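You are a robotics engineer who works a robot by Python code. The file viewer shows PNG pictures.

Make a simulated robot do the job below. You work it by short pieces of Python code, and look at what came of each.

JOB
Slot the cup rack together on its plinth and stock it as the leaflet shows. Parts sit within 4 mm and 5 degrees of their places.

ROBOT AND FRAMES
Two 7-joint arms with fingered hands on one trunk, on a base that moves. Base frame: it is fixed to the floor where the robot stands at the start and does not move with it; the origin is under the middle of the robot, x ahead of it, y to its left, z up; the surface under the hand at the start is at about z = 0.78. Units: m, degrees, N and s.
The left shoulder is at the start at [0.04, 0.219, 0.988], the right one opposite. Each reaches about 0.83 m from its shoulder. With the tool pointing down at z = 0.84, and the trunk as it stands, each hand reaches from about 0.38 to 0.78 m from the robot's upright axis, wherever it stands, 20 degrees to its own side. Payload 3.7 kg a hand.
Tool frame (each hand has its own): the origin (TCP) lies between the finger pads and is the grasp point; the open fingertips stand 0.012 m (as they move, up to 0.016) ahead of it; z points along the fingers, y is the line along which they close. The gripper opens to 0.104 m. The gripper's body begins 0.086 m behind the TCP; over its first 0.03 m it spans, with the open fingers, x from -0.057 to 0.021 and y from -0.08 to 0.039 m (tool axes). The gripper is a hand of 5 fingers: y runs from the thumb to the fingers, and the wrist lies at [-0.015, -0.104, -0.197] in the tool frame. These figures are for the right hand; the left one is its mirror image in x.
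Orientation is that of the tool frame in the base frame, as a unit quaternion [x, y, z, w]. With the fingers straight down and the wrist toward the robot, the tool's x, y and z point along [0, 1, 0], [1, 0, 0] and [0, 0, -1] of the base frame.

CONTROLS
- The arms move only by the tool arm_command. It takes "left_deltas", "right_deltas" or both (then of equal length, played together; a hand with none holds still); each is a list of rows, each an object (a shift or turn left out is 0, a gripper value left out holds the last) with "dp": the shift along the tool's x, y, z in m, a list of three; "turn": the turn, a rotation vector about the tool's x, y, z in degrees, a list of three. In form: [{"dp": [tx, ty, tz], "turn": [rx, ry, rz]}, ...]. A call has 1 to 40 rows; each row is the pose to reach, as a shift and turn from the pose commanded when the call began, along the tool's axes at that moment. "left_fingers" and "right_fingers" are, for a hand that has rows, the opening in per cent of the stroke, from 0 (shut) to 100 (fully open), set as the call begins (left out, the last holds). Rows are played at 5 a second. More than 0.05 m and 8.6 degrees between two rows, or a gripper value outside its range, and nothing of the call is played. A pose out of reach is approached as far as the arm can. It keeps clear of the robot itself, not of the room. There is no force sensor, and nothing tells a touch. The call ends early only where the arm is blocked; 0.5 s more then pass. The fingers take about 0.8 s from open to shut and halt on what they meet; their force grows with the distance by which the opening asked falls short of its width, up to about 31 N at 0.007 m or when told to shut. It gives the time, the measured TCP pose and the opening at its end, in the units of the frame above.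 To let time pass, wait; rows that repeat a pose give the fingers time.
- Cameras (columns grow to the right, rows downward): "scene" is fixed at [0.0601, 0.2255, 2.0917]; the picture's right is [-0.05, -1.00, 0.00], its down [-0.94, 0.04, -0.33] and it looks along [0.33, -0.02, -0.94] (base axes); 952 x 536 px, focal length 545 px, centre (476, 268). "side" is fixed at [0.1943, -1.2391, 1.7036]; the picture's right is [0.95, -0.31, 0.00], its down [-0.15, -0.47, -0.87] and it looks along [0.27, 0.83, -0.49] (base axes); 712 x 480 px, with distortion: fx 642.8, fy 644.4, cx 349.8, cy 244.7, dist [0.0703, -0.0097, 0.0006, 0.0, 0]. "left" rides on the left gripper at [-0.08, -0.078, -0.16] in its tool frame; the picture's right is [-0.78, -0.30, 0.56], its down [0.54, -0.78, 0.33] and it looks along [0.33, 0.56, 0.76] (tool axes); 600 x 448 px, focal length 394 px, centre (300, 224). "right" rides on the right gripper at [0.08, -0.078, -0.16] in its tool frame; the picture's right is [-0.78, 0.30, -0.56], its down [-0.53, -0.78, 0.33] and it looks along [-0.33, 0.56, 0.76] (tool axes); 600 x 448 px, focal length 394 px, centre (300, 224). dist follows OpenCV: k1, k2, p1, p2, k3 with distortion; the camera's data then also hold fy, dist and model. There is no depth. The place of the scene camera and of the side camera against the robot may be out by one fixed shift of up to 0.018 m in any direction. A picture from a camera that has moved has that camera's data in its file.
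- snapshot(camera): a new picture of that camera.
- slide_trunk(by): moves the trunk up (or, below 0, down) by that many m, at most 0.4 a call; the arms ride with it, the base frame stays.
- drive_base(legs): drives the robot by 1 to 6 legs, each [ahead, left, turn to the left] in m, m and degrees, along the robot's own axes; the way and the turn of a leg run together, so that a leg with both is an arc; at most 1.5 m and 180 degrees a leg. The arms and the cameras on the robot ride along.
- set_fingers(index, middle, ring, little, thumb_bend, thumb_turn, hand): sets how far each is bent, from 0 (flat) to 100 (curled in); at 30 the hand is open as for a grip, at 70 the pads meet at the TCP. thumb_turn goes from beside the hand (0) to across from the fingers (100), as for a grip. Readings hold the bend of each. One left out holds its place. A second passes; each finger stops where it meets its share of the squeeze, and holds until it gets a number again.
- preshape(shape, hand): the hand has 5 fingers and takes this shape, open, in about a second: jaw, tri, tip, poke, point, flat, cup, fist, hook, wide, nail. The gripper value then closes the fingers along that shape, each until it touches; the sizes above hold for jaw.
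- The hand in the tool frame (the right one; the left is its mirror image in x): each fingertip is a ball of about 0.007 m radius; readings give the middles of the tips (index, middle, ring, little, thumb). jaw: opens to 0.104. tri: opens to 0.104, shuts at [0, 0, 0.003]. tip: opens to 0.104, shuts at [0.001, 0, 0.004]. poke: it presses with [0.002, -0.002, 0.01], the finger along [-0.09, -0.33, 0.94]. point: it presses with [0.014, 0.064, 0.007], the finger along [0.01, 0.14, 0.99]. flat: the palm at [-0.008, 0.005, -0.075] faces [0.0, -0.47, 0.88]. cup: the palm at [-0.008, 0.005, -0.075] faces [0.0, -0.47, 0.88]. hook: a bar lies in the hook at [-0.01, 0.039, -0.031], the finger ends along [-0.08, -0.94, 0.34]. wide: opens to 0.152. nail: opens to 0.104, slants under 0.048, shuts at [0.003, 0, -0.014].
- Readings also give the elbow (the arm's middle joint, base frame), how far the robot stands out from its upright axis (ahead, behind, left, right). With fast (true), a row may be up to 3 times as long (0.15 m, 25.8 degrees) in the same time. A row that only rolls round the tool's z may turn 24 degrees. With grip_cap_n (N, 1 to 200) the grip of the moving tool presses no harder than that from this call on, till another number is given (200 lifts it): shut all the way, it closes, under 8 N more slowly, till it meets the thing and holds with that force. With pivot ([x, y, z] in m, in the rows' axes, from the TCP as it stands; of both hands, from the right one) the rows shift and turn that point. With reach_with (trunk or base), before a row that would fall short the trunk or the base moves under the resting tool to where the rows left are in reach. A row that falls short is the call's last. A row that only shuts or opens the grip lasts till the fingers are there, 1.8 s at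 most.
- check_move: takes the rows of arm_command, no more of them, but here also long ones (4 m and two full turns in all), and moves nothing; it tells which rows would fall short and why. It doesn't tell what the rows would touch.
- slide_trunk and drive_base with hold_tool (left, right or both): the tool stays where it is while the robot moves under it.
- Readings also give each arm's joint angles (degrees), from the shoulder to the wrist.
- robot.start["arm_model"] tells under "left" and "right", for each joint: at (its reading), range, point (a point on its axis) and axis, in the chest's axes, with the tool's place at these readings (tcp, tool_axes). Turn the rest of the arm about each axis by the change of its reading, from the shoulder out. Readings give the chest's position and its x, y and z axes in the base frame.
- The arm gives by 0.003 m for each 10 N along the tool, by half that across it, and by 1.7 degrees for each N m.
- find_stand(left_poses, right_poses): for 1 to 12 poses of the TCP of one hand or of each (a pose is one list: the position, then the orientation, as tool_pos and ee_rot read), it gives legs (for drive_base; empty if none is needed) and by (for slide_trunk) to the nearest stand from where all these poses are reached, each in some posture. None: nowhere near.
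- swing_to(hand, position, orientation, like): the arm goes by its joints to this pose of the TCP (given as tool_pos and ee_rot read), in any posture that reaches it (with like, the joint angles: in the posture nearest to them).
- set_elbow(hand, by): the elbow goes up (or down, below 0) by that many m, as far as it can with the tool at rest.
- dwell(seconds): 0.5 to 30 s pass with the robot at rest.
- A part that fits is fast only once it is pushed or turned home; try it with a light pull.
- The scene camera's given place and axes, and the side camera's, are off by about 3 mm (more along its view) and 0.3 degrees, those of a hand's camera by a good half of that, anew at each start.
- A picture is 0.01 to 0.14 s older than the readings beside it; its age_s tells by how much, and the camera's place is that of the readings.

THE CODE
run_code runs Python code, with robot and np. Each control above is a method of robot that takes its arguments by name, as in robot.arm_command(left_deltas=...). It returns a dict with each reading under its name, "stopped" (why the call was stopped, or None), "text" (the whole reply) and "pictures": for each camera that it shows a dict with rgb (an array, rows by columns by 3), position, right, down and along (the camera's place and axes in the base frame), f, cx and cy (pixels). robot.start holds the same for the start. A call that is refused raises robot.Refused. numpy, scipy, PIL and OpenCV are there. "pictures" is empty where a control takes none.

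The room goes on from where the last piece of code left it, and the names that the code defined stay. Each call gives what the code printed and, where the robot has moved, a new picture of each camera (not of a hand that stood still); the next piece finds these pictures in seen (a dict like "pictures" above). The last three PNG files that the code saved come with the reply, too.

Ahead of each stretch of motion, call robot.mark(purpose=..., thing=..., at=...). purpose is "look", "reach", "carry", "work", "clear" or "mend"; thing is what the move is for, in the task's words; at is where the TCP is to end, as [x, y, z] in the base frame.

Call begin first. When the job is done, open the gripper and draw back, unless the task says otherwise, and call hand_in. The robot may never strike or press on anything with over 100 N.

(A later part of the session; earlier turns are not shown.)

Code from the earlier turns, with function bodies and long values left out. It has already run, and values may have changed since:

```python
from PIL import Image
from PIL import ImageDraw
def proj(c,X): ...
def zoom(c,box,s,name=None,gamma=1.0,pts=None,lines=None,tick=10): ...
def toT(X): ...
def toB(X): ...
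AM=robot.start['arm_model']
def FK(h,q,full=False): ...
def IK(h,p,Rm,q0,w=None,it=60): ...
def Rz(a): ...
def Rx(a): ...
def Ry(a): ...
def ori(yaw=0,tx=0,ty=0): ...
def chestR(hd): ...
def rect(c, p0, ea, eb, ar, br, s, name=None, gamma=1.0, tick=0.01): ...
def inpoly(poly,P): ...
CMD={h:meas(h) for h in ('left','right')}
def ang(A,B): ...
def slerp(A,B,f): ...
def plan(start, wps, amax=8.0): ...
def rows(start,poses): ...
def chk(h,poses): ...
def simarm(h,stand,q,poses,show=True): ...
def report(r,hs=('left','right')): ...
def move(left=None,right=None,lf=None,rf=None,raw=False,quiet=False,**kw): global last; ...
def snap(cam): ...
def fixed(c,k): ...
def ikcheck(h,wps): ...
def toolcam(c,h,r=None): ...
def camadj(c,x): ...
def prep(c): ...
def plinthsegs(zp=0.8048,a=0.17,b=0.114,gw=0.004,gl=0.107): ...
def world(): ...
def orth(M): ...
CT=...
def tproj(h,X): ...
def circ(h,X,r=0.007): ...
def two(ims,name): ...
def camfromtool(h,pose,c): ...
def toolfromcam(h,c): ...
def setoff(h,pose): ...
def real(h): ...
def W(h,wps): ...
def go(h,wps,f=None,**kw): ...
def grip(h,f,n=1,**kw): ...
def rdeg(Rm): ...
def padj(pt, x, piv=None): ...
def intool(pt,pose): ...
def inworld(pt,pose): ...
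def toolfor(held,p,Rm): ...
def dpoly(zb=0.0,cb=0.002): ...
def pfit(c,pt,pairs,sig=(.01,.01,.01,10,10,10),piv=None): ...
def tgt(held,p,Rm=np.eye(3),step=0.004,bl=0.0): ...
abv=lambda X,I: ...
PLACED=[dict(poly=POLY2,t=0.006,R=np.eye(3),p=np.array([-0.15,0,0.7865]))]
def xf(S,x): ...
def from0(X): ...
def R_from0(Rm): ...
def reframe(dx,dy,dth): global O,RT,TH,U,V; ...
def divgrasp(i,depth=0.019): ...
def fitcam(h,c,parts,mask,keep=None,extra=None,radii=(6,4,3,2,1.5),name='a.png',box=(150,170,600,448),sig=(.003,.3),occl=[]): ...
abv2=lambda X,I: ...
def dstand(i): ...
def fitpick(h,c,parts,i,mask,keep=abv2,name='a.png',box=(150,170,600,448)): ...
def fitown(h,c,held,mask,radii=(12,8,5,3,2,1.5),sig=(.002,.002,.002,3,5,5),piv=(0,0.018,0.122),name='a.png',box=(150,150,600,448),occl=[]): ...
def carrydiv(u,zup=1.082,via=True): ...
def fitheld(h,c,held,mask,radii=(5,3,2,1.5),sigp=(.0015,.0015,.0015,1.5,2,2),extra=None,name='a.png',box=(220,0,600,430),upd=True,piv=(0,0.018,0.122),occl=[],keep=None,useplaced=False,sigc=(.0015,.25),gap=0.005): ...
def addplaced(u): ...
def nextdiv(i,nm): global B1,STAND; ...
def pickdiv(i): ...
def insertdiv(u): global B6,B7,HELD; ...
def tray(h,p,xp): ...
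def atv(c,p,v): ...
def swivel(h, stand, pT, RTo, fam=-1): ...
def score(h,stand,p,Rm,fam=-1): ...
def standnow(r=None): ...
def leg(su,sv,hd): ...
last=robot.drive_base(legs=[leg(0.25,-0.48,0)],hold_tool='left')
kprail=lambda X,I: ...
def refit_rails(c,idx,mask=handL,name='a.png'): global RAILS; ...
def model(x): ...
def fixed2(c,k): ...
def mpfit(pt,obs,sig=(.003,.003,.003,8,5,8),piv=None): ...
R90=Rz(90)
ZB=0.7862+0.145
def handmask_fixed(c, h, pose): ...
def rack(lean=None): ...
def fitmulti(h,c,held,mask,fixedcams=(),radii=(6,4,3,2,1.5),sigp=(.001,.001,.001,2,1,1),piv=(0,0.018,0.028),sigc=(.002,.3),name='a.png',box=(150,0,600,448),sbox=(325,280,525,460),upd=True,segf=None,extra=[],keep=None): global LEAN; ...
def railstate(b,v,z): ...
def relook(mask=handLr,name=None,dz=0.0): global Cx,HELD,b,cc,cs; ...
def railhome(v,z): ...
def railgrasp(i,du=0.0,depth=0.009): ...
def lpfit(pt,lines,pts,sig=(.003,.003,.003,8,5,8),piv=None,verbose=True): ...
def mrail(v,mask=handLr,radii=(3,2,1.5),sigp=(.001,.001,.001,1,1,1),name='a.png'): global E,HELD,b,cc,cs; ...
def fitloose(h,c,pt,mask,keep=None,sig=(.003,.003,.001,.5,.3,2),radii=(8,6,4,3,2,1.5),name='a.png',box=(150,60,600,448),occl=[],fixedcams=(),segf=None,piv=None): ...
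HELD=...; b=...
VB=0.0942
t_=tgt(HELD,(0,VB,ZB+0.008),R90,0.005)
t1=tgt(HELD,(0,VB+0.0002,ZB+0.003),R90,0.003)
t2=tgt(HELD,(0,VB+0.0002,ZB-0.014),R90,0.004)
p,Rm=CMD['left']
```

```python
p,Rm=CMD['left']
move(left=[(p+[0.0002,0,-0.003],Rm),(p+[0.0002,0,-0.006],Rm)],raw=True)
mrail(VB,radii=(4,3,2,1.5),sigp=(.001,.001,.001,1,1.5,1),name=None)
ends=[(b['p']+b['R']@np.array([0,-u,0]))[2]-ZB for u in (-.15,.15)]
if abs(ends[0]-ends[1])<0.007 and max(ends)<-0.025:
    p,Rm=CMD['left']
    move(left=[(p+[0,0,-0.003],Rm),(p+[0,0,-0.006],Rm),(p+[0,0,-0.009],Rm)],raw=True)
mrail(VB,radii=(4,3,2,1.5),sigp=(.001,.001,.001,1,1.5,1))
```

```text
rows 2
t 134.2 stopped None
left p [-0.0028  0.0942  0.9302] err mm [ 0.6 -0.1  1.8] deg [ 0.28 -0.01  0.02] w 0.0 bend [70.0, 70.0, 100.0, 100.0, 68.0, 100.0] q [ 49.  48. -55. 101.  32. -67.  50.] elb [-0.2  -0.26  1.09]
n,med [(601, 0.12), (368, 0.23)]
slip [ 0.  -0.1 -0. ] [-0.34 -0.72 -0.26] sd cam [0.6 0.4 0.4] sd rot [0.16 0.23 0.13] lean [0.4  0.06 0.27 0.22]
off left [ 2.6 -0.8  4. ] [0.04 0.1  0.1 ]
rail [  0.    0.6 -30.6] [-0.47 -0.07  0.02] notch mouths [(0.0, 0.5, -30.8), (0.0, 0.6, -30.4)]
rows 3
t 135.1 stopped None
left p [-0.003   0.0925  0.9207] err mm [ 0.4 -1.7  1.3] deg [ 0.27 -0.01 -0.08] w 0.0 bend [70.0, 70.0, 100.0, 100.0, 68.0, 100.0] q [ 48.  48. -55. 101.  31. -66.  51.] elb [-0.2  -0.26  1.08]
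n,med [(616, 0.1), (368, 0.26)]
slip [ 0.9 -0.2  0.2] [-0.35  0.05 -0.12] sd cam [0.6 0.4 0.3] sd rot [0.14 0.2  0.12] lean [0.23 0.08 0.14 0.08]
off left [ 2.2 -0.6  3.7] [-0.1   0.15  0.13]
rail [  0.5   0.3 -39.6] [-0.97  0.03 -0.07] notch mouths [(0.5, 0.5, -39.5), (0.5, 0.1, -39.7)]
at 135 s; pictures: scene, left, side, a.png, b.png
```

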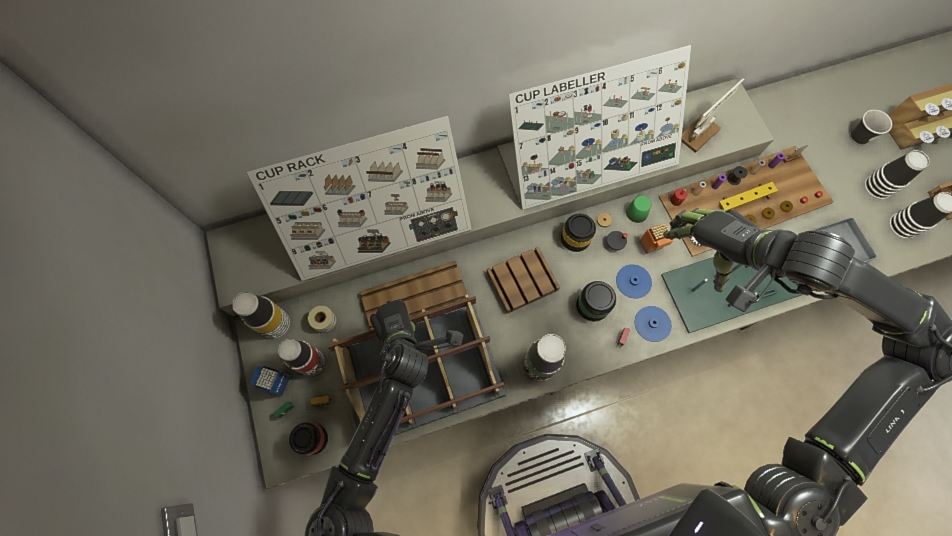

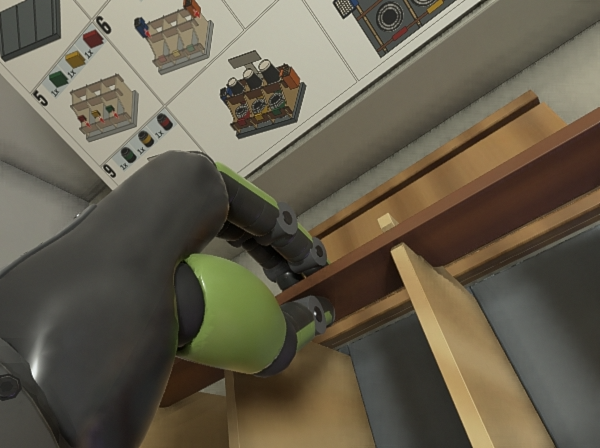

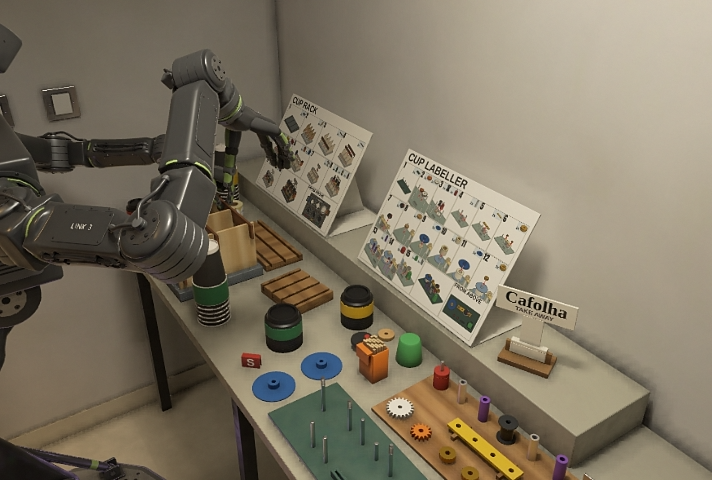

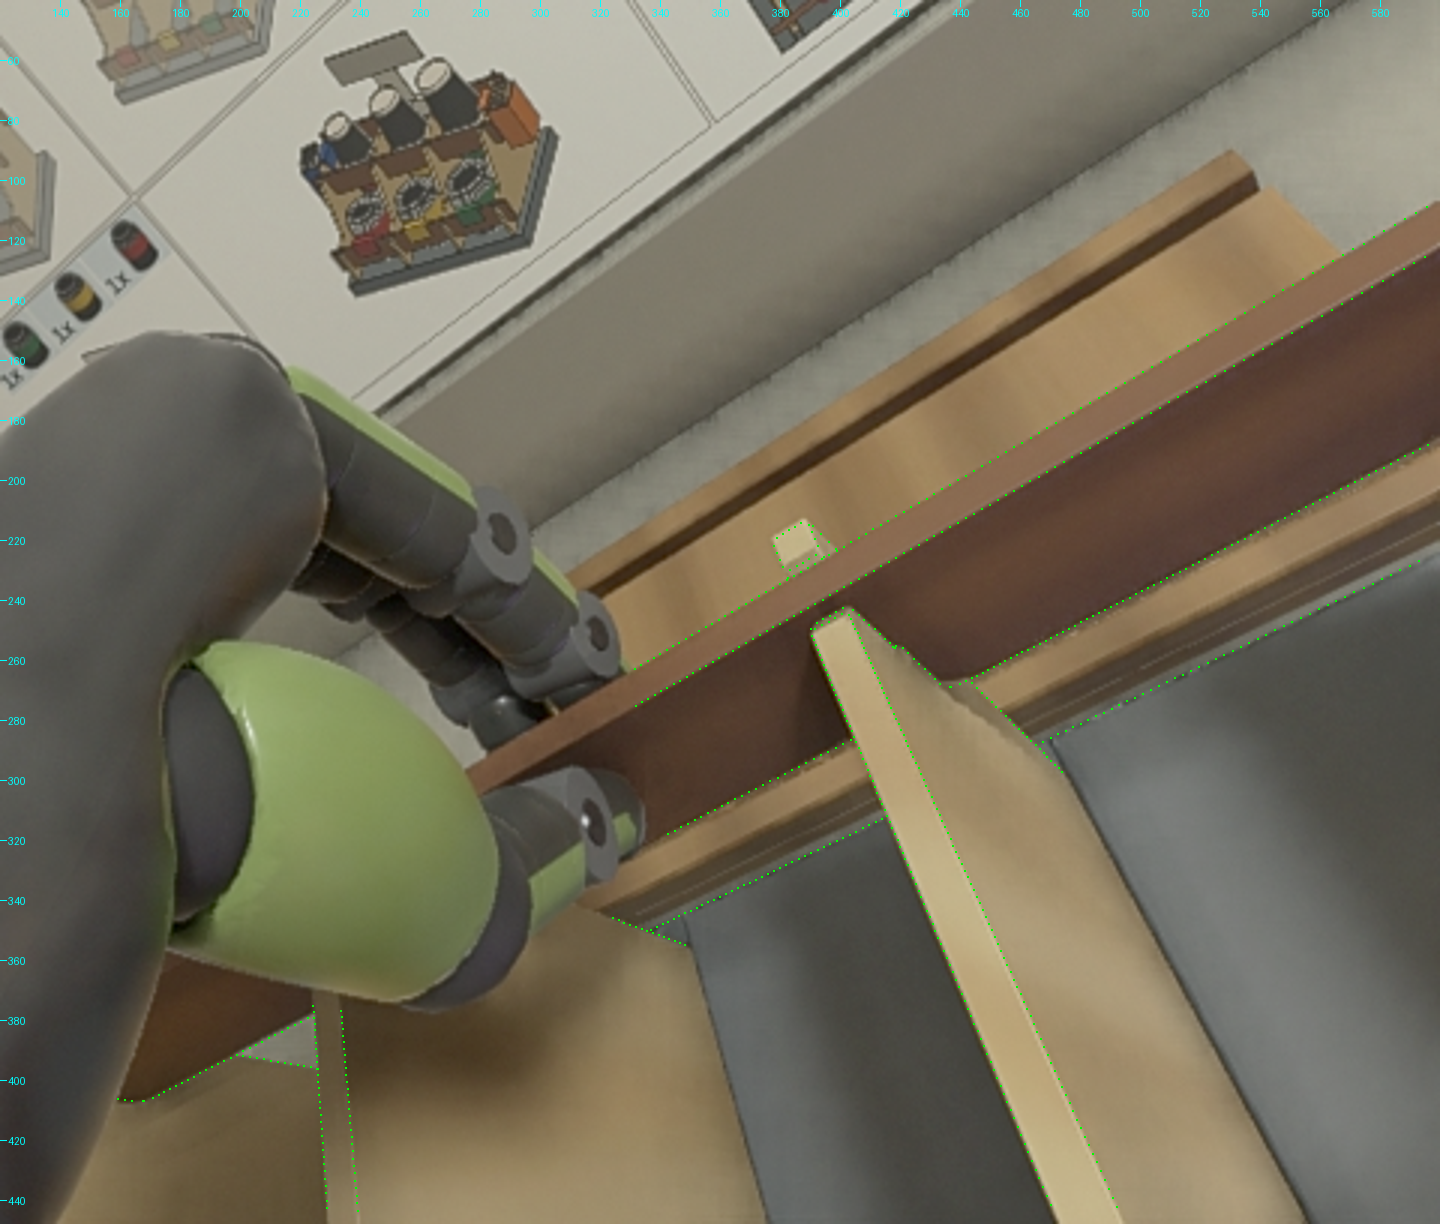

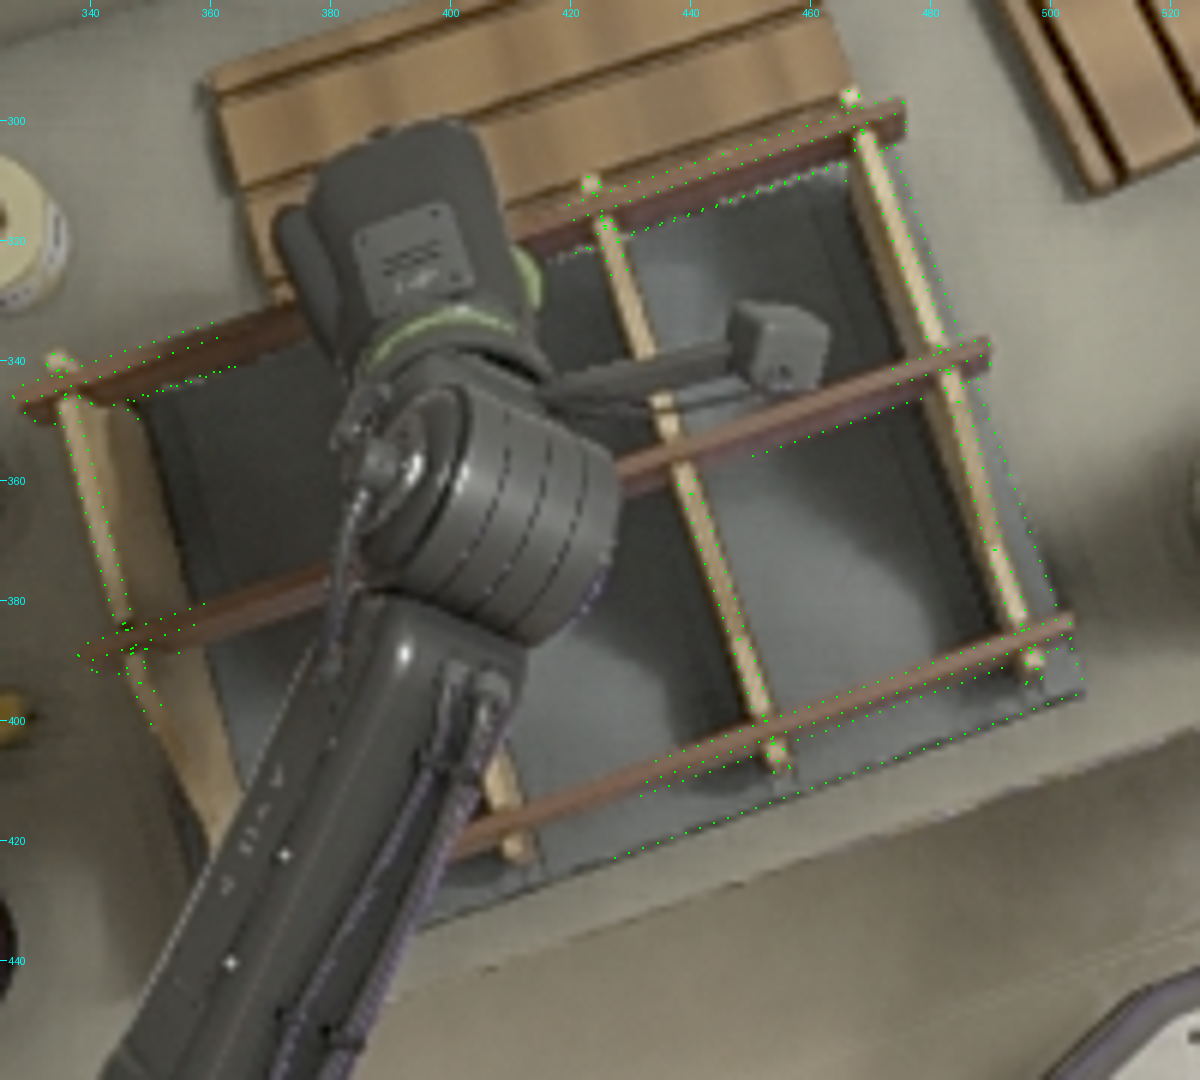

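```python
PLACED.append(railhome(VB,ZB)); LEAN=np.zeros(4)
cs=fixed2(snap('scene'),'sc'); cd=fixed2(snap('side'),'sd')
rect(cs,(0,0,0.80),(1,0,0),(0,1,0),(-0.43,-0.12),(-0.15,0.28),3,'a.png',0.6,tick=0.02)
rect(cs,(0,0,0.80),(1,0,0),(0,1,0),(0.18,0.75),(-0.15,0.28),2,'b.png',0.7,tick=0.02)
zoom(cd,(225,335,285,385),14,'c.png',0.8)
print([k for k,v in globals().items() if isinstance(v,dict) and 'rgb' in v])
```

```text
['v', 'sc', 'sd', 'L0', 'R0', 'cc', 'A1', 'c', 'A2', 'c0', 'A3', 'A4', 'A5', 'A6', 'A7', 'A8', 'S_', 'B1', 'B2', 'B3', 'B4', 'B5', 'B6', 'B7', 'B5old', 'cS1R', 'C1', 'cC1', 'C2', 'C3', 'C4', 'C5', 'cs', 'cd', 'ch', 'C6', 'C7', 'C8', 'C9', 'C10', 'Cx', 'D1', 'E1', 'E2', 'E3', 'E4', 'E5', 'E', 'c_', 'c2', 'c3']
at 135 s; pictures: a.png, b.png, c.png
```

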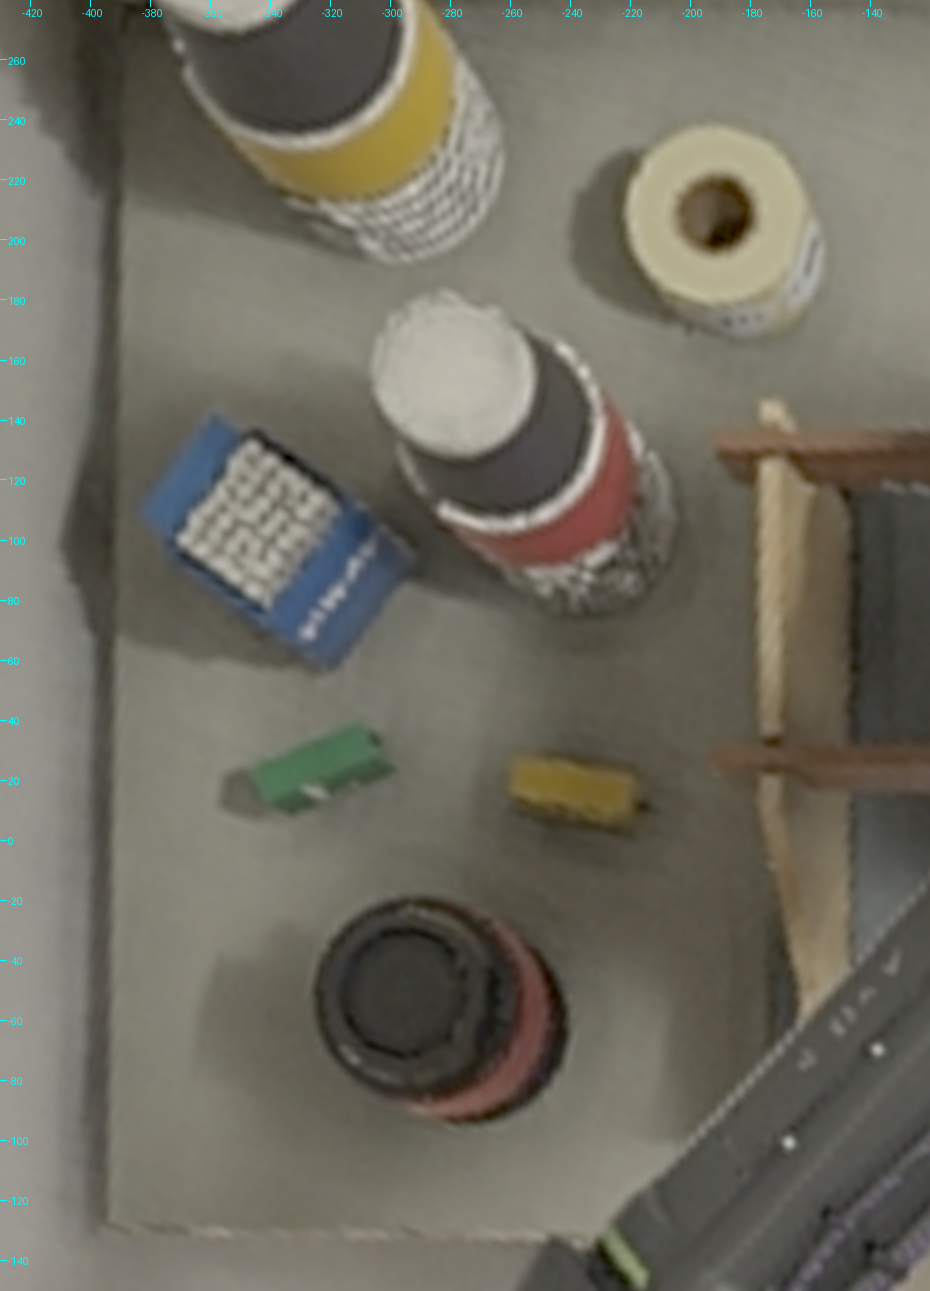

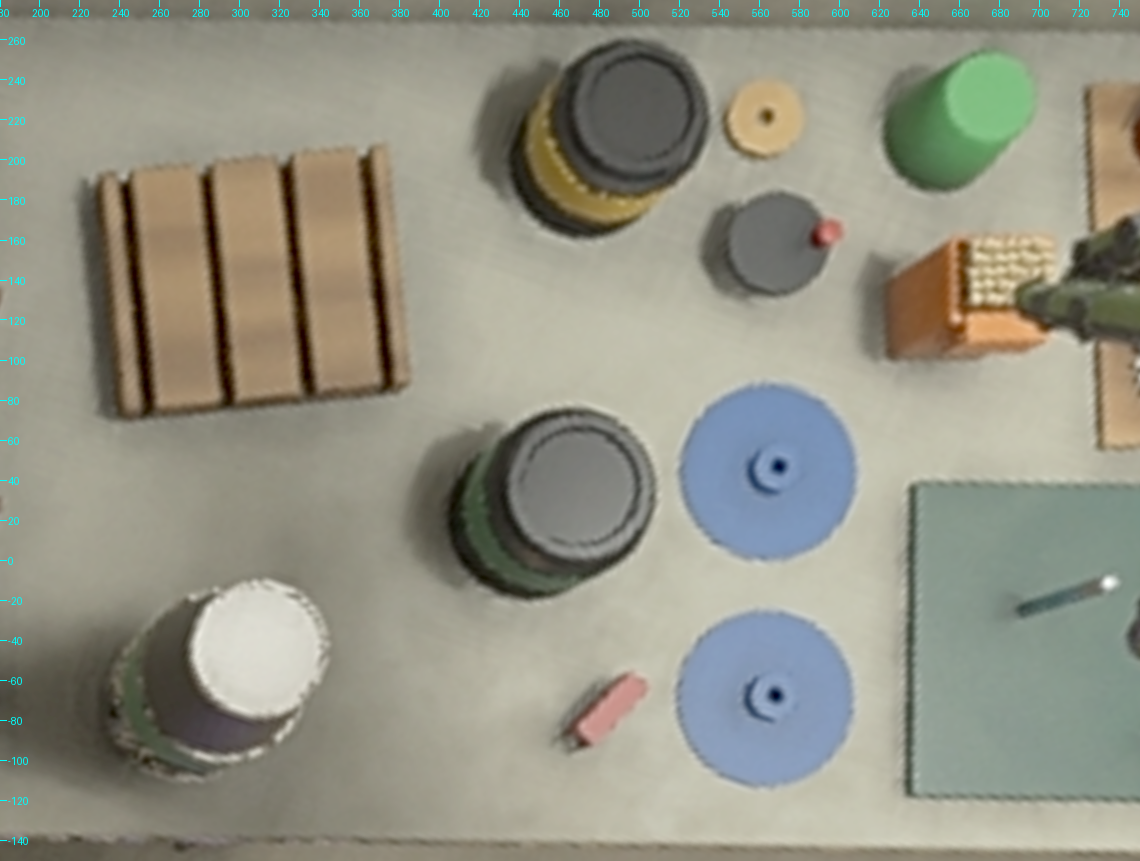

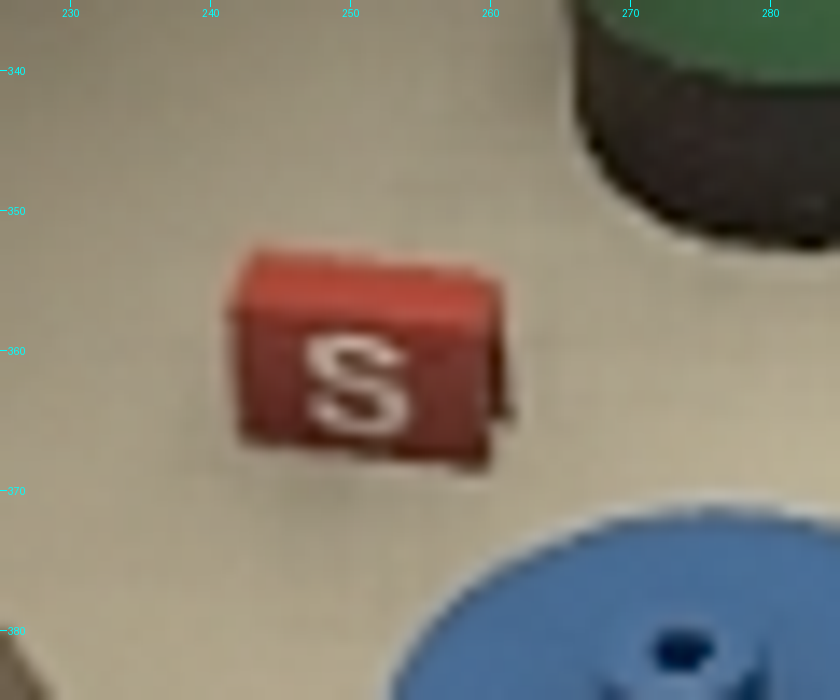

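```python
names=['L0','R0','A1','A2','A3','A4','A5','A6','A7','A8','B1','B2','B3','B4','B5','B6','B7','C1','C2','C3','C4','C5','C6','C7','C8','C9','C10','Cx','D1','E1','E2','E3','E4','E5']
def crops(X,names,half=0.04,out='a.png',n=6,S=240):
    ims=[]
    for k in names:
        c=globals()[k]; d=(toB(X)-c['position'])@np.array(c['along'])
        if d<0.05: continue
        q=proj(c,toB(X)); h,w=c['rgb'].shape[:2]
        if not(0<q[0]<w and 0<q[1]<h): continue
        r=c['f']*half/d; im=Image.fromarray((255*(c['rgb']/255.)**0.7).astype(np.uint8)).crop((int(q[0]-r),int(q[1]-r),int(q[0]+r),int(q[1]+r))).resize((S,S),Image.BICUBIC)
        ImageDraw.Draw(im).text((3,3),k+' '+str(np.round(toT(c['position']),2)),fill=(0,255,255)); ims.append(im)
    if not ims: print('none'); return
    M=Image.new('RGB',(S*n,S*((len(ims)+n-1)//n)))
    for i,im in enumerate(ims): M.paste(im,(S*(i%n),S*(i//n)))
    M.save(out)
crops(np.array([-0.236,0.014,0.796]),names,0.045,'a.png')
crops(np.array([-0.321,0.02,0.796]),names,0.045,'b.png')
```

```text
at 135 s; pictures: a.png, b.png
```

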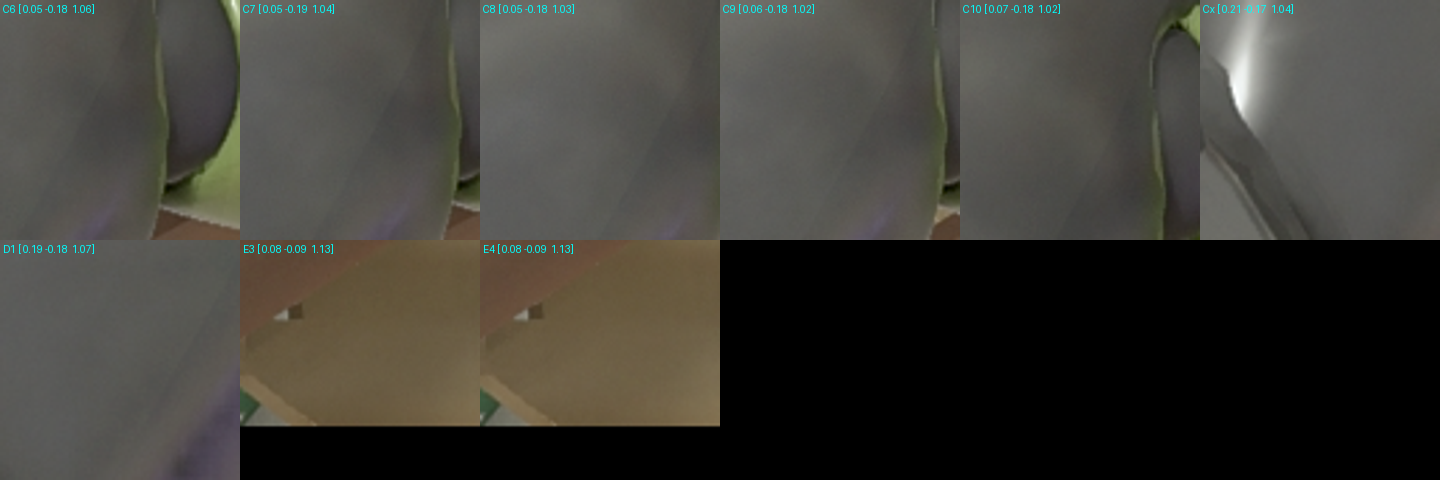

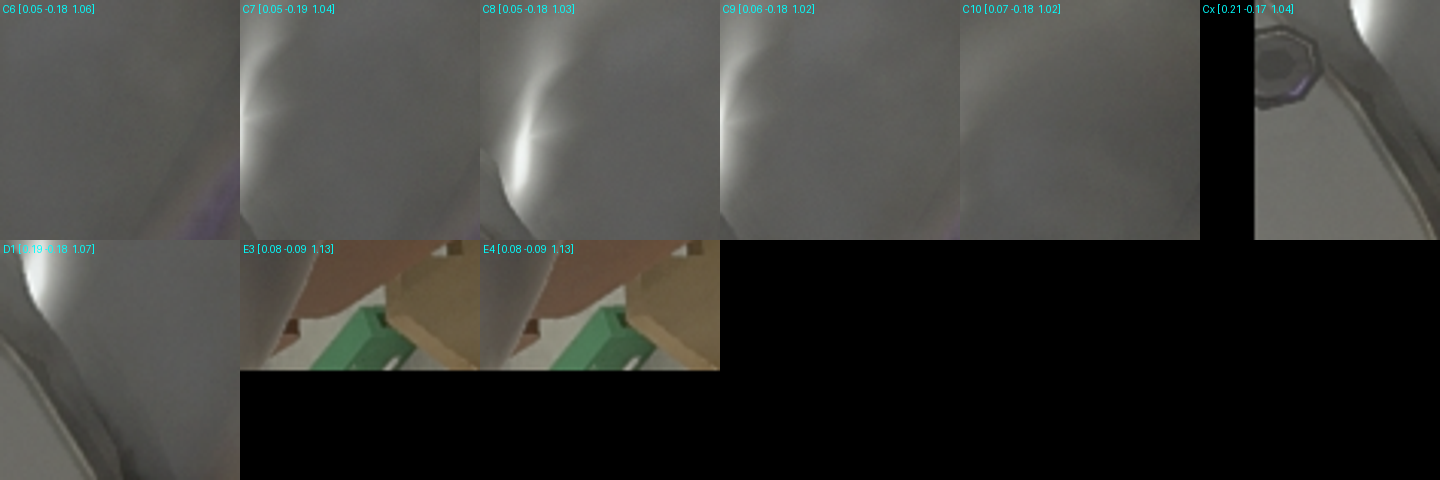

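```python
def avg(cam,k,n=8):
    cs_=[snap(cam) for _ in range(n)]; c=dict(cs_[0]); c['rgb']=np.mean([x['rgb'] for x in cs_],0).round().astype(np.uint8)
    return fixed2(c,k) if k else prep(c)
cs=avg('scene','sc')
zoom(cs,(262,385,342,430),16,'a.png',0.55,tick=5)
print(toT(cs['position']))
rect(cs,(0,0,0.811),(1,0,0),(0,1,0),(-0.37,-0.19),(-0.02,0.06),7,'b.png',0.55,tick=0.01)
rect(cs,(0,0,0.811),(1,0,0),(0,1,0),(0.44,0.53),(-0.11,-0.04),10,'c.png',0.9,tick=0.01)
```

```text
[ 0.0583 -0.2254  2.0816]
at 135 s; pictures: a.png, b.png, c.png
```

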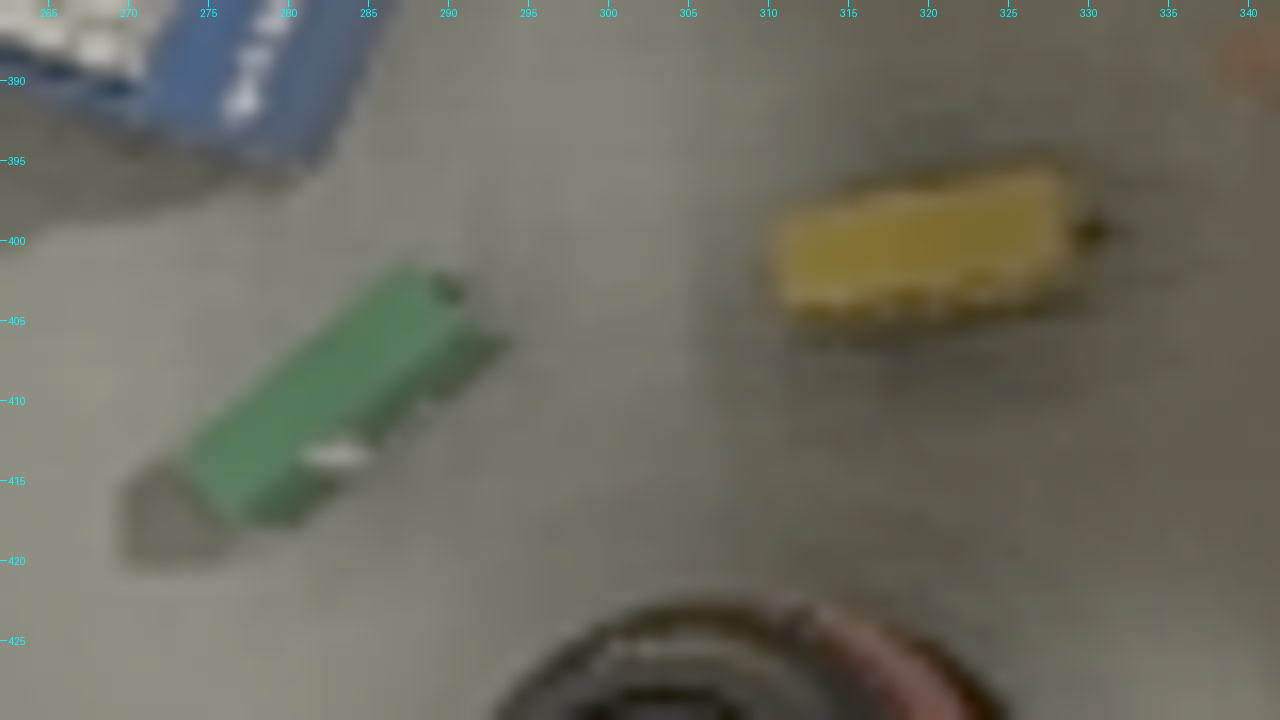

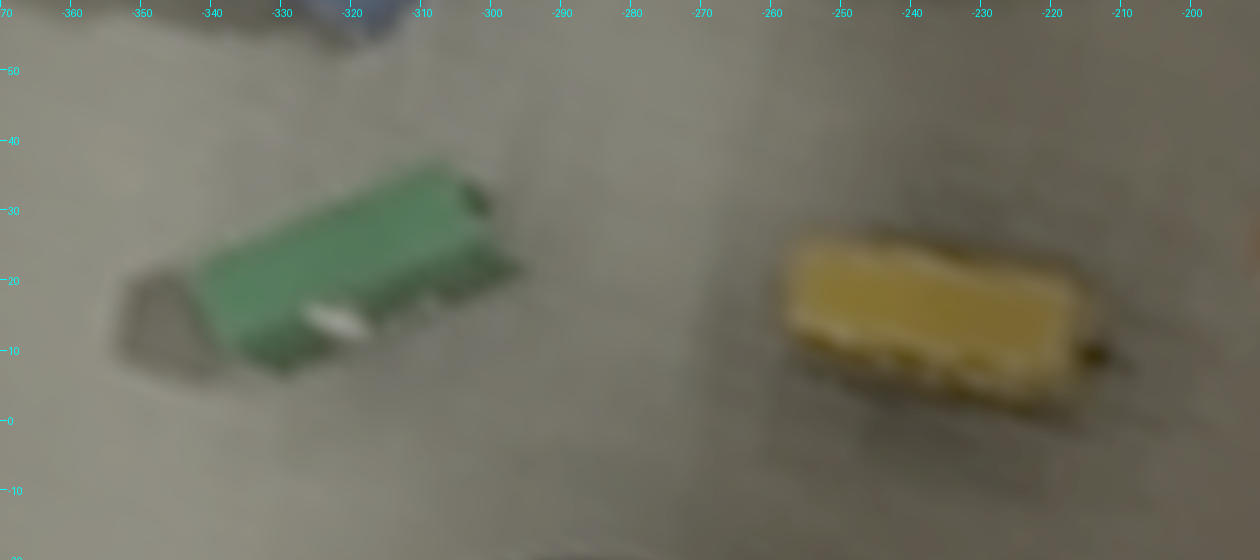

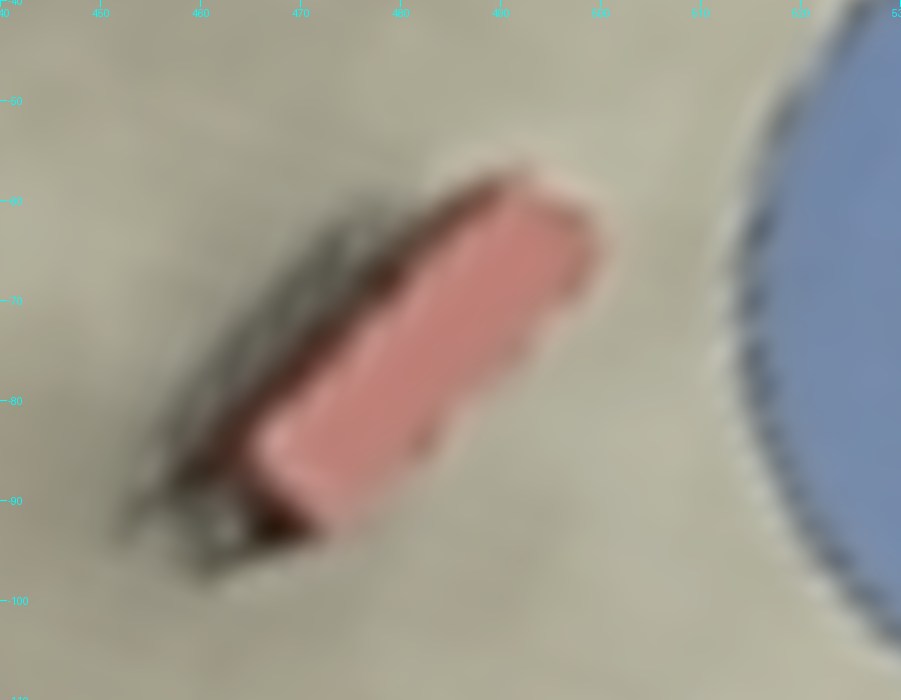

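```python
print(CT)
def tray_(h,px,x):
    o=CT[h][0]; d=CT[h][1].T@np.array([(px[0]-300)/394,(px[1]-224)/394,1]); return o+d*(x-o[0])/d[0]
for nm,px,xs in (('PIP13',(283,204),(-.016,-.02)),('DIP13',(314,237),(-.014,-.017)),('tip13',(319,264),(-.006,)),('midtip13',(291,279),(.011,)),('thIP13',(324,333),(-.009,)),('thtip13',(326,323),(0,)),('PIP0',(288,218),(-.016,-.02)),('DIP0',(320,251),(-.014,-.017)),('thIP0',(318,313),(-.009,))):
    print(nm,[np.round(tray_('left',px,x),4) for x in xs])
print({k:v for k,v in last.items() if 'tip' in k or 'finger' in k})
cd=avg('side','sd')
pr,Rr=CMD['right']
zoom(cd,(160,40,310,200),7,'a.png',0.6)
# plane of the right hand's thumb and index
im=rect(cd,pr+Rr@np.array([-0.0,0,0]),Rr[:,1],-Rr[:,2],(-0.16,0.1),(-0.03,0.25),4,'b.png',0.6,tick=0.02)
```

```text
{'left': (array([-0.08 , -0.078, -0.16 ]), array([[-0.7762, -0.2955,  0.557 ],
       [ 0.5348, -0.7765,  0.3333],
       [ 0.334 ,  0.5565,  0.7607]])), 'right': (array([ 0.08 , -0.078, -0.16 ]), array([[-0.7762,  0.2955, -0.557 ],
       [-0.5348, -0.7765,  0.3333],
       [-0.334 ,  0.5565,  0.7607]]))}
PIP13 [array([-0.016 ,  0.0365, -0.0246]), array([-0.02  ,  0.0293, -0.0331])]
DIP13 [array([-0.014 ,  0.028 ,  0.0012]), array([-0.017 ,  0.0232, -0.0061])]
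tip13 [array([-0.006 ,  0.0197,  0.0133])]
midtip13 [array([0.011 , 0.0191, 0.0096])]
thIP13 [array([-0.009 , -0.0251, -0.0151])]
thtip13 [array([ 0.    , -0.0124,  0.009 ])]
PIP0 [array([-0.016 ,  0.0277, -0.0247]), array([-0.02  ,  0.0211, -0.0332])]
DIP0 [array([-0.014 ,  0.0193,  0.0018]), array([-0.017 ,  0.0149, -0.0056])]
thIP0 [array([-0.009 , -0.0158, -0.0141])]
{'left_fingertips': [[-0.0091, 0.0065, 0.0046], [0.0086, 0.0061, 0.0052], [0.0246, -0.0044, -0.0659], [0.037, -0.0059, -0.0709], [0.0003, -0.0087, 0.0029]], 'right_fingertips': [[0.0064, 0.0575, 0.0031], [-0.0106, 0.0598, 0.0038], [-0.0279, 0.0584, -0.0005], [-0.0426, 0.0573, -0.0187], [0.0001, -0.0593, 0.0024]]}
at 135 s; pictures: a.png, b.png
```

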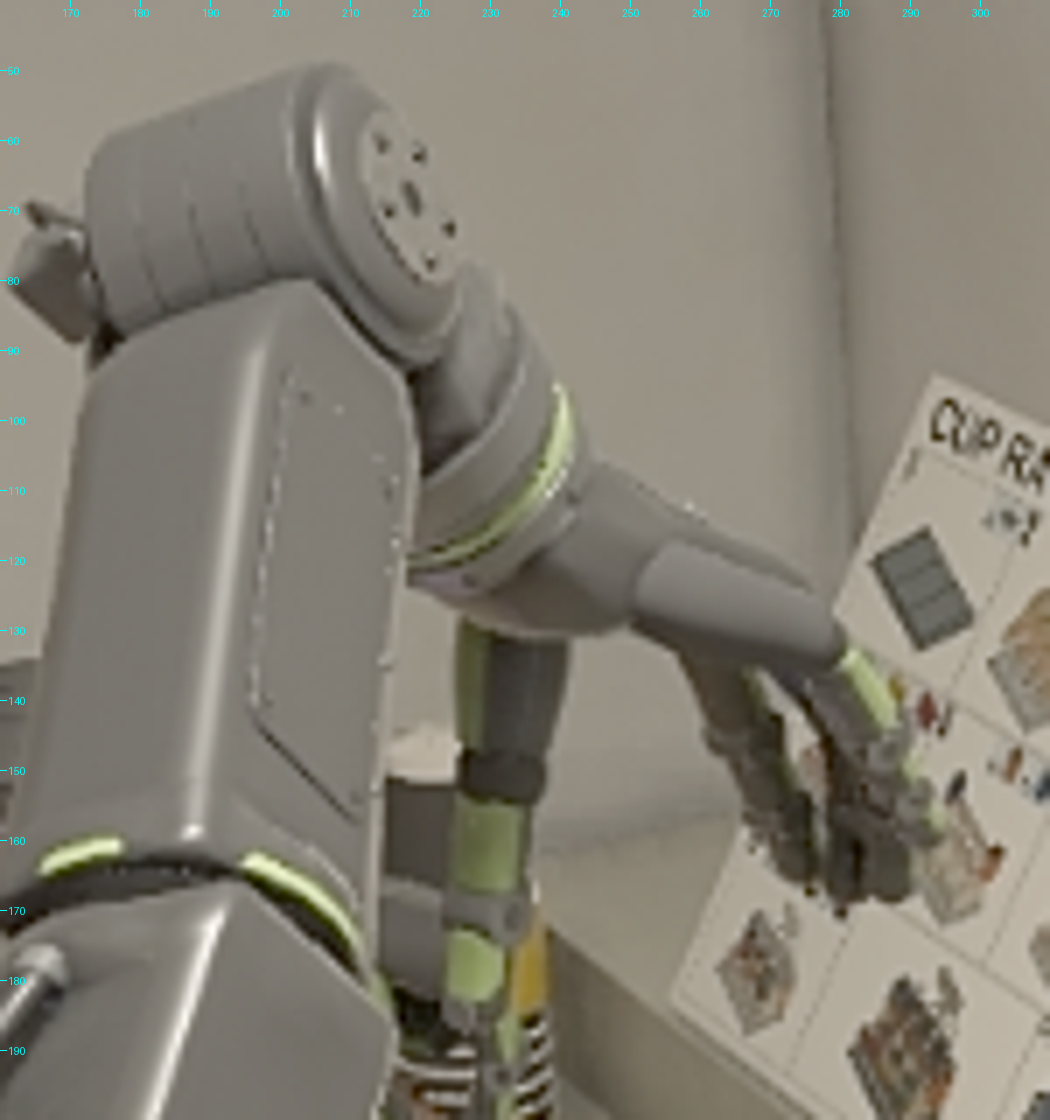

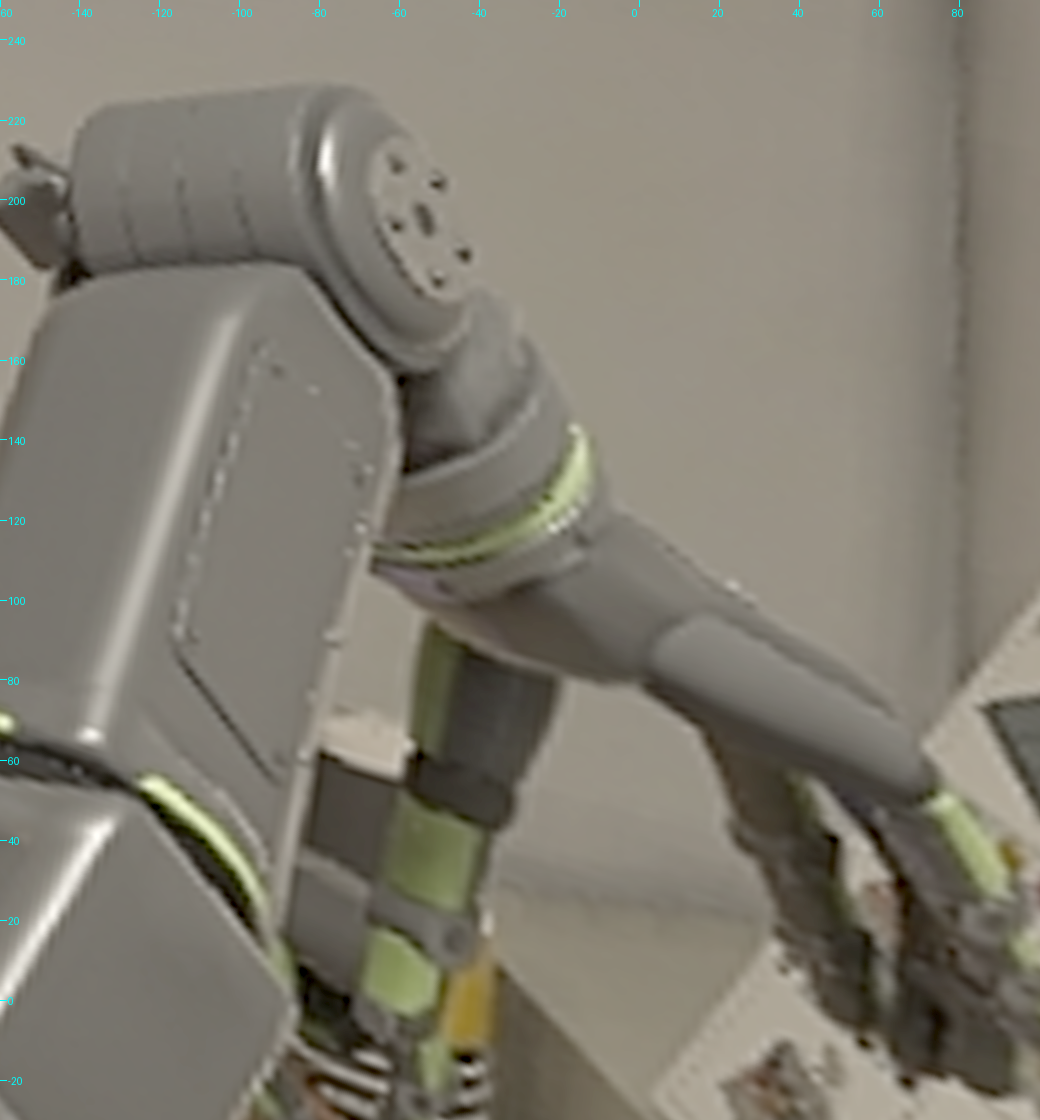

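```python
def handcaps(h,w,shape='tri'):
    # capsules (a,b,r) in the tool frame, right-hand numbers; w = gap in m
    f=w/0.104; ty=0.007+w/2; C=[]
    def fing(x0,x1,dy,dz=0,tipz=0.004,ty=ty):
        M=(x0,0.022+dy*0.3,-0.068+dz); P=((x0*2+x1)/3,0.024+0.030*f+dy+min(w,0.013)*0.25,-0.033+0.003*f+dz); D=((x0+2*x1)/3,ty+0.009*(1-f)+dy*0.8,-0.011+dz); T=(x1,ty,tipz)
        C.extend([(M,P,0.009),(P,D,0.008),(D,T,0.0072)])
    fing(0.013,0.0065,0); fing(-0.009,-0.011,0.008)
    if shape=='tri':
        for x0,x1,dz in ((-0.029,-0.0246,0),(-0.047,-0.037,-0.006)):
            M=(x0,0.022,-0.068+dz); P=(x0+0.001,0.016,-0.026+dz*1.5); D=((x0+x1)/2,-0.006,-0.04+dz); T=(x1,-0.005,-0.066+dz)
            C.extend([(M,P,0.009),(P,D,0.008),(D,T,0.007)])
    else:
        fing(-0.029,-0.028,0.005,-0.003,0.0); fing(-0.047,-0.043,-0.002,-0.014,-0.016)
    B=(0.002,-0.034,-0.088); M=(0.001,-0.029-0.021*f,-0.05); I=(0,-0.015-0.043*f-0.003*min(1,w/0.013),-0.016); T=(0,-ty-0.001,0.003)
    C.extend([(B,M,0.017),(M,I,0.011),(I,T,0.008)])
    for x in (0.008,-0.017,-0.043):
        C.append(((x,0.024,-0.074),(x*0.8-0.003,-0.04,-0.112),0.015))
    C.append(((-0.016,-0.045,-0.118),(-0.015,-0.104,-0.197),0.037))
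    C.append(((0.08,-0.078,-0.162),(0.085,-0.087,-0.174),0.02)); C.append(((0.07,-0.085,-0.18),(0,-0.08,-0.16),0.012))
    P=[];r=[];lab=[]
    for k,(a,b_,rr) in enumerate(C):
        for t in np.linspace(0,1,5): P.append(np.array(a)*(1-t)+np.array(b_)*t); r.append(rr); lab.append(k)
    P=np.array(P)
    if h=='left': P[:,0]*=-1
    return P,np.array(r),np.array(lab)
CAPN=['i1','i2','i3','m1','m2','m3','r1','r2','r3','l1','l2','l3','t1','t2','t3','palm','palm','palm','wrist','cam','camarm']
def sdbox(X,c,hs,yaw=0):
    q=np.abs((X-np.array(c))@Rz(yaw))-np.array(hs); return np.linalg.norm(np.maximum(q,0),axis=1)+np.minimum(q.max(1),0)
def sdcone(X,c,z0,z1,r0,r1):
    rr=np.linalg.norm(X[:,:2]-np.array(c),axis=1); t=np.clip((X[:,2]-z0)/(z1-z0),0,1); q=np.c_[rr-(r0+(r1-r0)*t),np.maximum(z0-X[:,2],X[:,2]-z1)]
    return np.linalg.norm(np.maximum(q,0),axis=1)+np.minimum(q.max(1),0)
def sdprism(X,pt):
    q=(X-pt['p'])@pt['R']; P=pt['poly']; A=P; D=np.roll(P,-1,0)-P; y=q[:,None,1:]-A[None]
    t=np.clip((y*D).sum(2)/(D*D).sum(1),0,1); d=np.linalg.norm(y-t[...,None]*D,axis=2).min(1); d=np.where(inpoly(P,q[:,1:]),-d,d)
    q=np.c_[d,np.abs(q[:,0])-pt['t']/2]; return np.linalg.norm(np.maximum(q,0),axis=1)+np.minimum(q.max(1),0)
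OB={'wall':lambda X:X[:,0]+0.415,'table':lambda X:sdbox(X,(0.5,0.07,0.76),(0.95,0.21,0.02)),'ledge':lambda X:sdbox(X,(0.27,0.377,0.82),(0.7,0.1,0.037)),
 'redlid':lambda X:sdcone(X,(-0.275,-0.062),0.78,0.866,0.036,0.035),'redcup':lambda X:sdcone(X,(-0.24,0.109),0.78,0.948,0.04,0.027),
 'yelcup':lambda X:sdcone(X,(-0.305,0.23),0.78,0.97,0.043,0.03),'roll':lambda X:sdcone(X,(-0.185,0.2),0.78,0.83,0.031,0.031),
 'blue':lambda X:sdbox(X,(-0.331,0.0936,0.83),(0.025,0.0245,0.05),-36),
 'rack':lambda X:np.min([sdprism(X,p) for p in PLACED]+[sdbox(X,(0,0,0.792),(0.171,0.107,0.0128))],0)}
def clear(h,p,Rm,w,shape='tri',skip=(),top=4,OB_=None):
    P,r,lab=handcaps(h,w,shape); X=P@Rm.T+np.array(p); out=[]
    for k,f in (OB_ or OB).items():
        if k in skip: continue
        d=f(X)-r; i=d.argmin(); out.append((round(float(d[i])*1000,1),k,CAPN[lab[i]]))
    return sorted(out)[:top]
TAGS={'yellow':(np.array([-0.2365,0.0155,0.811]),-9.),'green':(np.array([-0.322,0.0225,0.811]),22.),'red':(np.array([0.4825,-0.0755,0.811]),46.)}
def taggrasp(c,yaw,sx=0,ax=0,ay=0,dyaw=0,depth=0.008):
    # ax>0: hand leans toward the robot; ay>0: hand leans to the right
    return c+Rz(yaw)@np.array([sx,0,-depth]),Rz(yaw+dyaw)@Rx(ax)@Ry(ay)@ori(0)
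for k in ('yellow','green'):
    res=[]
    for sx in (0,-0.004,-0.008):
        for ax in (-8,-4,0,4,8):
            for ay in (-10,-5,0,5,10):
                p,Rm=taggrasp(*TAGS[k],sx,ax,ay); c=clear('left',p,Rm,0.022,skip=('table',),top=3); res.append((c[0][0],sx,ax,ay,c))
    res.sort(key=lambda r:-r[0]); print(k); [print(r) for r in res[:6]]; print([r for r in res if r[1:4]==(0,0,0)])
```

```text
yellow
(7.5, 0, 0, 10, [(7.5, 'redcup', 'm1'), (8.5, 'redlid', 't1'), (34.1, 'rack', 'palm')])
(6.2, -0.004, 0, 10, [(6.2, 'redlid', 't1'), (6.6, 'redcup', 'm1'), (38.0, 'rack', 'palm')])
(6.1, 0, 0, 5, [(6.1, 'redlid', 't1'), (6.8, 'redcup', 'm1'), (39.0, 'blue', 'palm')])
(5.8, 0, 4, 10, [(5.8, 'redlid', 't1'), (10.1, 'redcup', 'm1'), (34.8, 'rack', 'palm')])
(5.2, 0, -4, 10, [(5.2, 'redcup', 'm1'), (11.4, 'redlid', 't1'), (33.6, 'rack', 'palm')])
(4.4, 0, -4, 5, [(4.4, 'redcup', 'm1'), (9.1, 'redlid', 't1'), (36.6, 'blue', 'palm')])
[(3.9, 0, 0, 0, [(3.9, 'redlid', 't1'), (6.2, 'redcup', 'm1'), (33.1, 'blue', 'palm')])]
green
(6.1, -0.008, 8, -10, [(6.1, 'blue', 'i1'), (9.2, 'redlid', 't1'), (13.9, 'wall', 'palm')])
(4.7, -0.008, 4, -10, [(4.7, 'blue', 'i1'), (12.1, 'wall', 'palm'), (13.1, 'redlid', 't1')])
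(3.6, -0.008, 8, -5, [(3.6, 'blue', 'i1'), (6.3, 'redlid', 't1'), (19.6, 'wall', 'palm')])
(3.4, -0.008, 0, -10, [(3.4, 'blue', 'i1'), (10.4, 'wall', 'palm'), (16.2, 'redlid', 't1')])
(2.7, -0.004, 8, -10, [(2.7, 'blue', 'i1'), (7.3, 'redlid', 't1'), (17.6, 'wall', 'palm')])
(2.2, -0.008, -4, -10, [(2.2, 'blue', 'i1'), (8.7, 'wall', 'palm'), (19.5, 'redlid', 't1')])
[(-7.5, 0, 0, 0, [(-7.5, 'blue', 'i1'), (11.2, 'redlid', 't1'), (29.1, 'wall', 'palm')])]
at 135 s; pictures: none, as the robot has not moved
```

```python
def pathclear(h,wps,w,shape='tri',skip=(),start=None,extra=None):
    ps=plan(start or real(h),wps); best={}
    prev=start or real(h)
    for i,(p,Rm) in enumerate(ps):
        for t in (0.5,1):
            pp=prev[0]*(1-t)+p*t
            for d,k,nm in clear(h,pp,Rm,w,shape,skip,top=20):
                if k not in best or d<best[k][0]: best[k]=(d,k,nm,i)
            if extra is not None:
                X=extra@Rm.T+pp
                for k,f in OB.items():
                    if k in skip: continue
                    d=round(float(f(X).min())*1000,1); kk='load-'+k
                    if kk not in best or d<best[kk][0]: best[kk]=(d,kk,'',i)
        prev=(p,Rm)
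    print(len(ps),'rows',sorted(best.values())[:6])
def track(h,wps,stand=None,q=None,start=None,show=True):
    # least-motion joint path, as a guess of what the arm will do
    if stand is None: s,hd=standnow(); stand=(s[0],s[1],hd,last['chest position'][2]-0.987)
    su,sv,hd,dz=stand; Rc=chestR(hd); pc=np.array([su,sv,0.987+dz]); q=np.array(last[h+'_joint angles'] if q is None else q); rg=np.array(AM[h]['range']); mm=99; els=[]
    for p,Rm in plan(start or real(h),wps):
        q,e=IK(h,Rc.T@(p-pc),Rc.T@Rm,q,it=20); el=Rc@FK(h,q,True)[2][3]+pc; els.append(el); mm=min(mm,np.minimum(q-rg[:,0],rg[:,1]-q).min())
    els=np.array(els)
    if show: print(h,'q',np.round(q),'err',round(e,4),'margin',round(mm),'elbow',np.round(el,2),'min u',round(els[:,0].min(),3),'min z',round(els[:,2].min(),3))
    return q
Gp,Gr=taggrasp(*TAGS['yellow'],0,1,10)
p,Rm=real('left')
wps=[(p+[0,0,0.05],Rm,0.02,0.02),((-0.12,0.035,0.985),slerp(Rm,Gr,.6),0.04,0.05),((-0.228,0.012,0.965),Gr,0.04,0.04),(Gp+[0.003,0,0.075],Gr,0.03)]
pathclear('left',wps+[(Gp,Gr)],0.022,skip=('table',)); track('left',wps+[(Gp,Gr)]); ikcheck('left',W('left',wps+[(Gp,Gr)]))
```

```text
15 rows [(7.2, 'rack', 'm3', 0), (7.8, 'redlid', 't1', 14), (8.2, 'redcup', 'm1', 14), (45.9, 'blue', 'palm', 14), (111.7, 'roll', 'm1', 14), (133.1, 'wall', 'l1', 14)]
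left q [ 33.  69. -58.  82.  57. -29.  11.] err 0.0 margin 36 elbow [-0.26 -0.36  1.12] min u -0.281 min z 1.088
left 15 every row is in reach
at 135 s; pictures: scene, side
```

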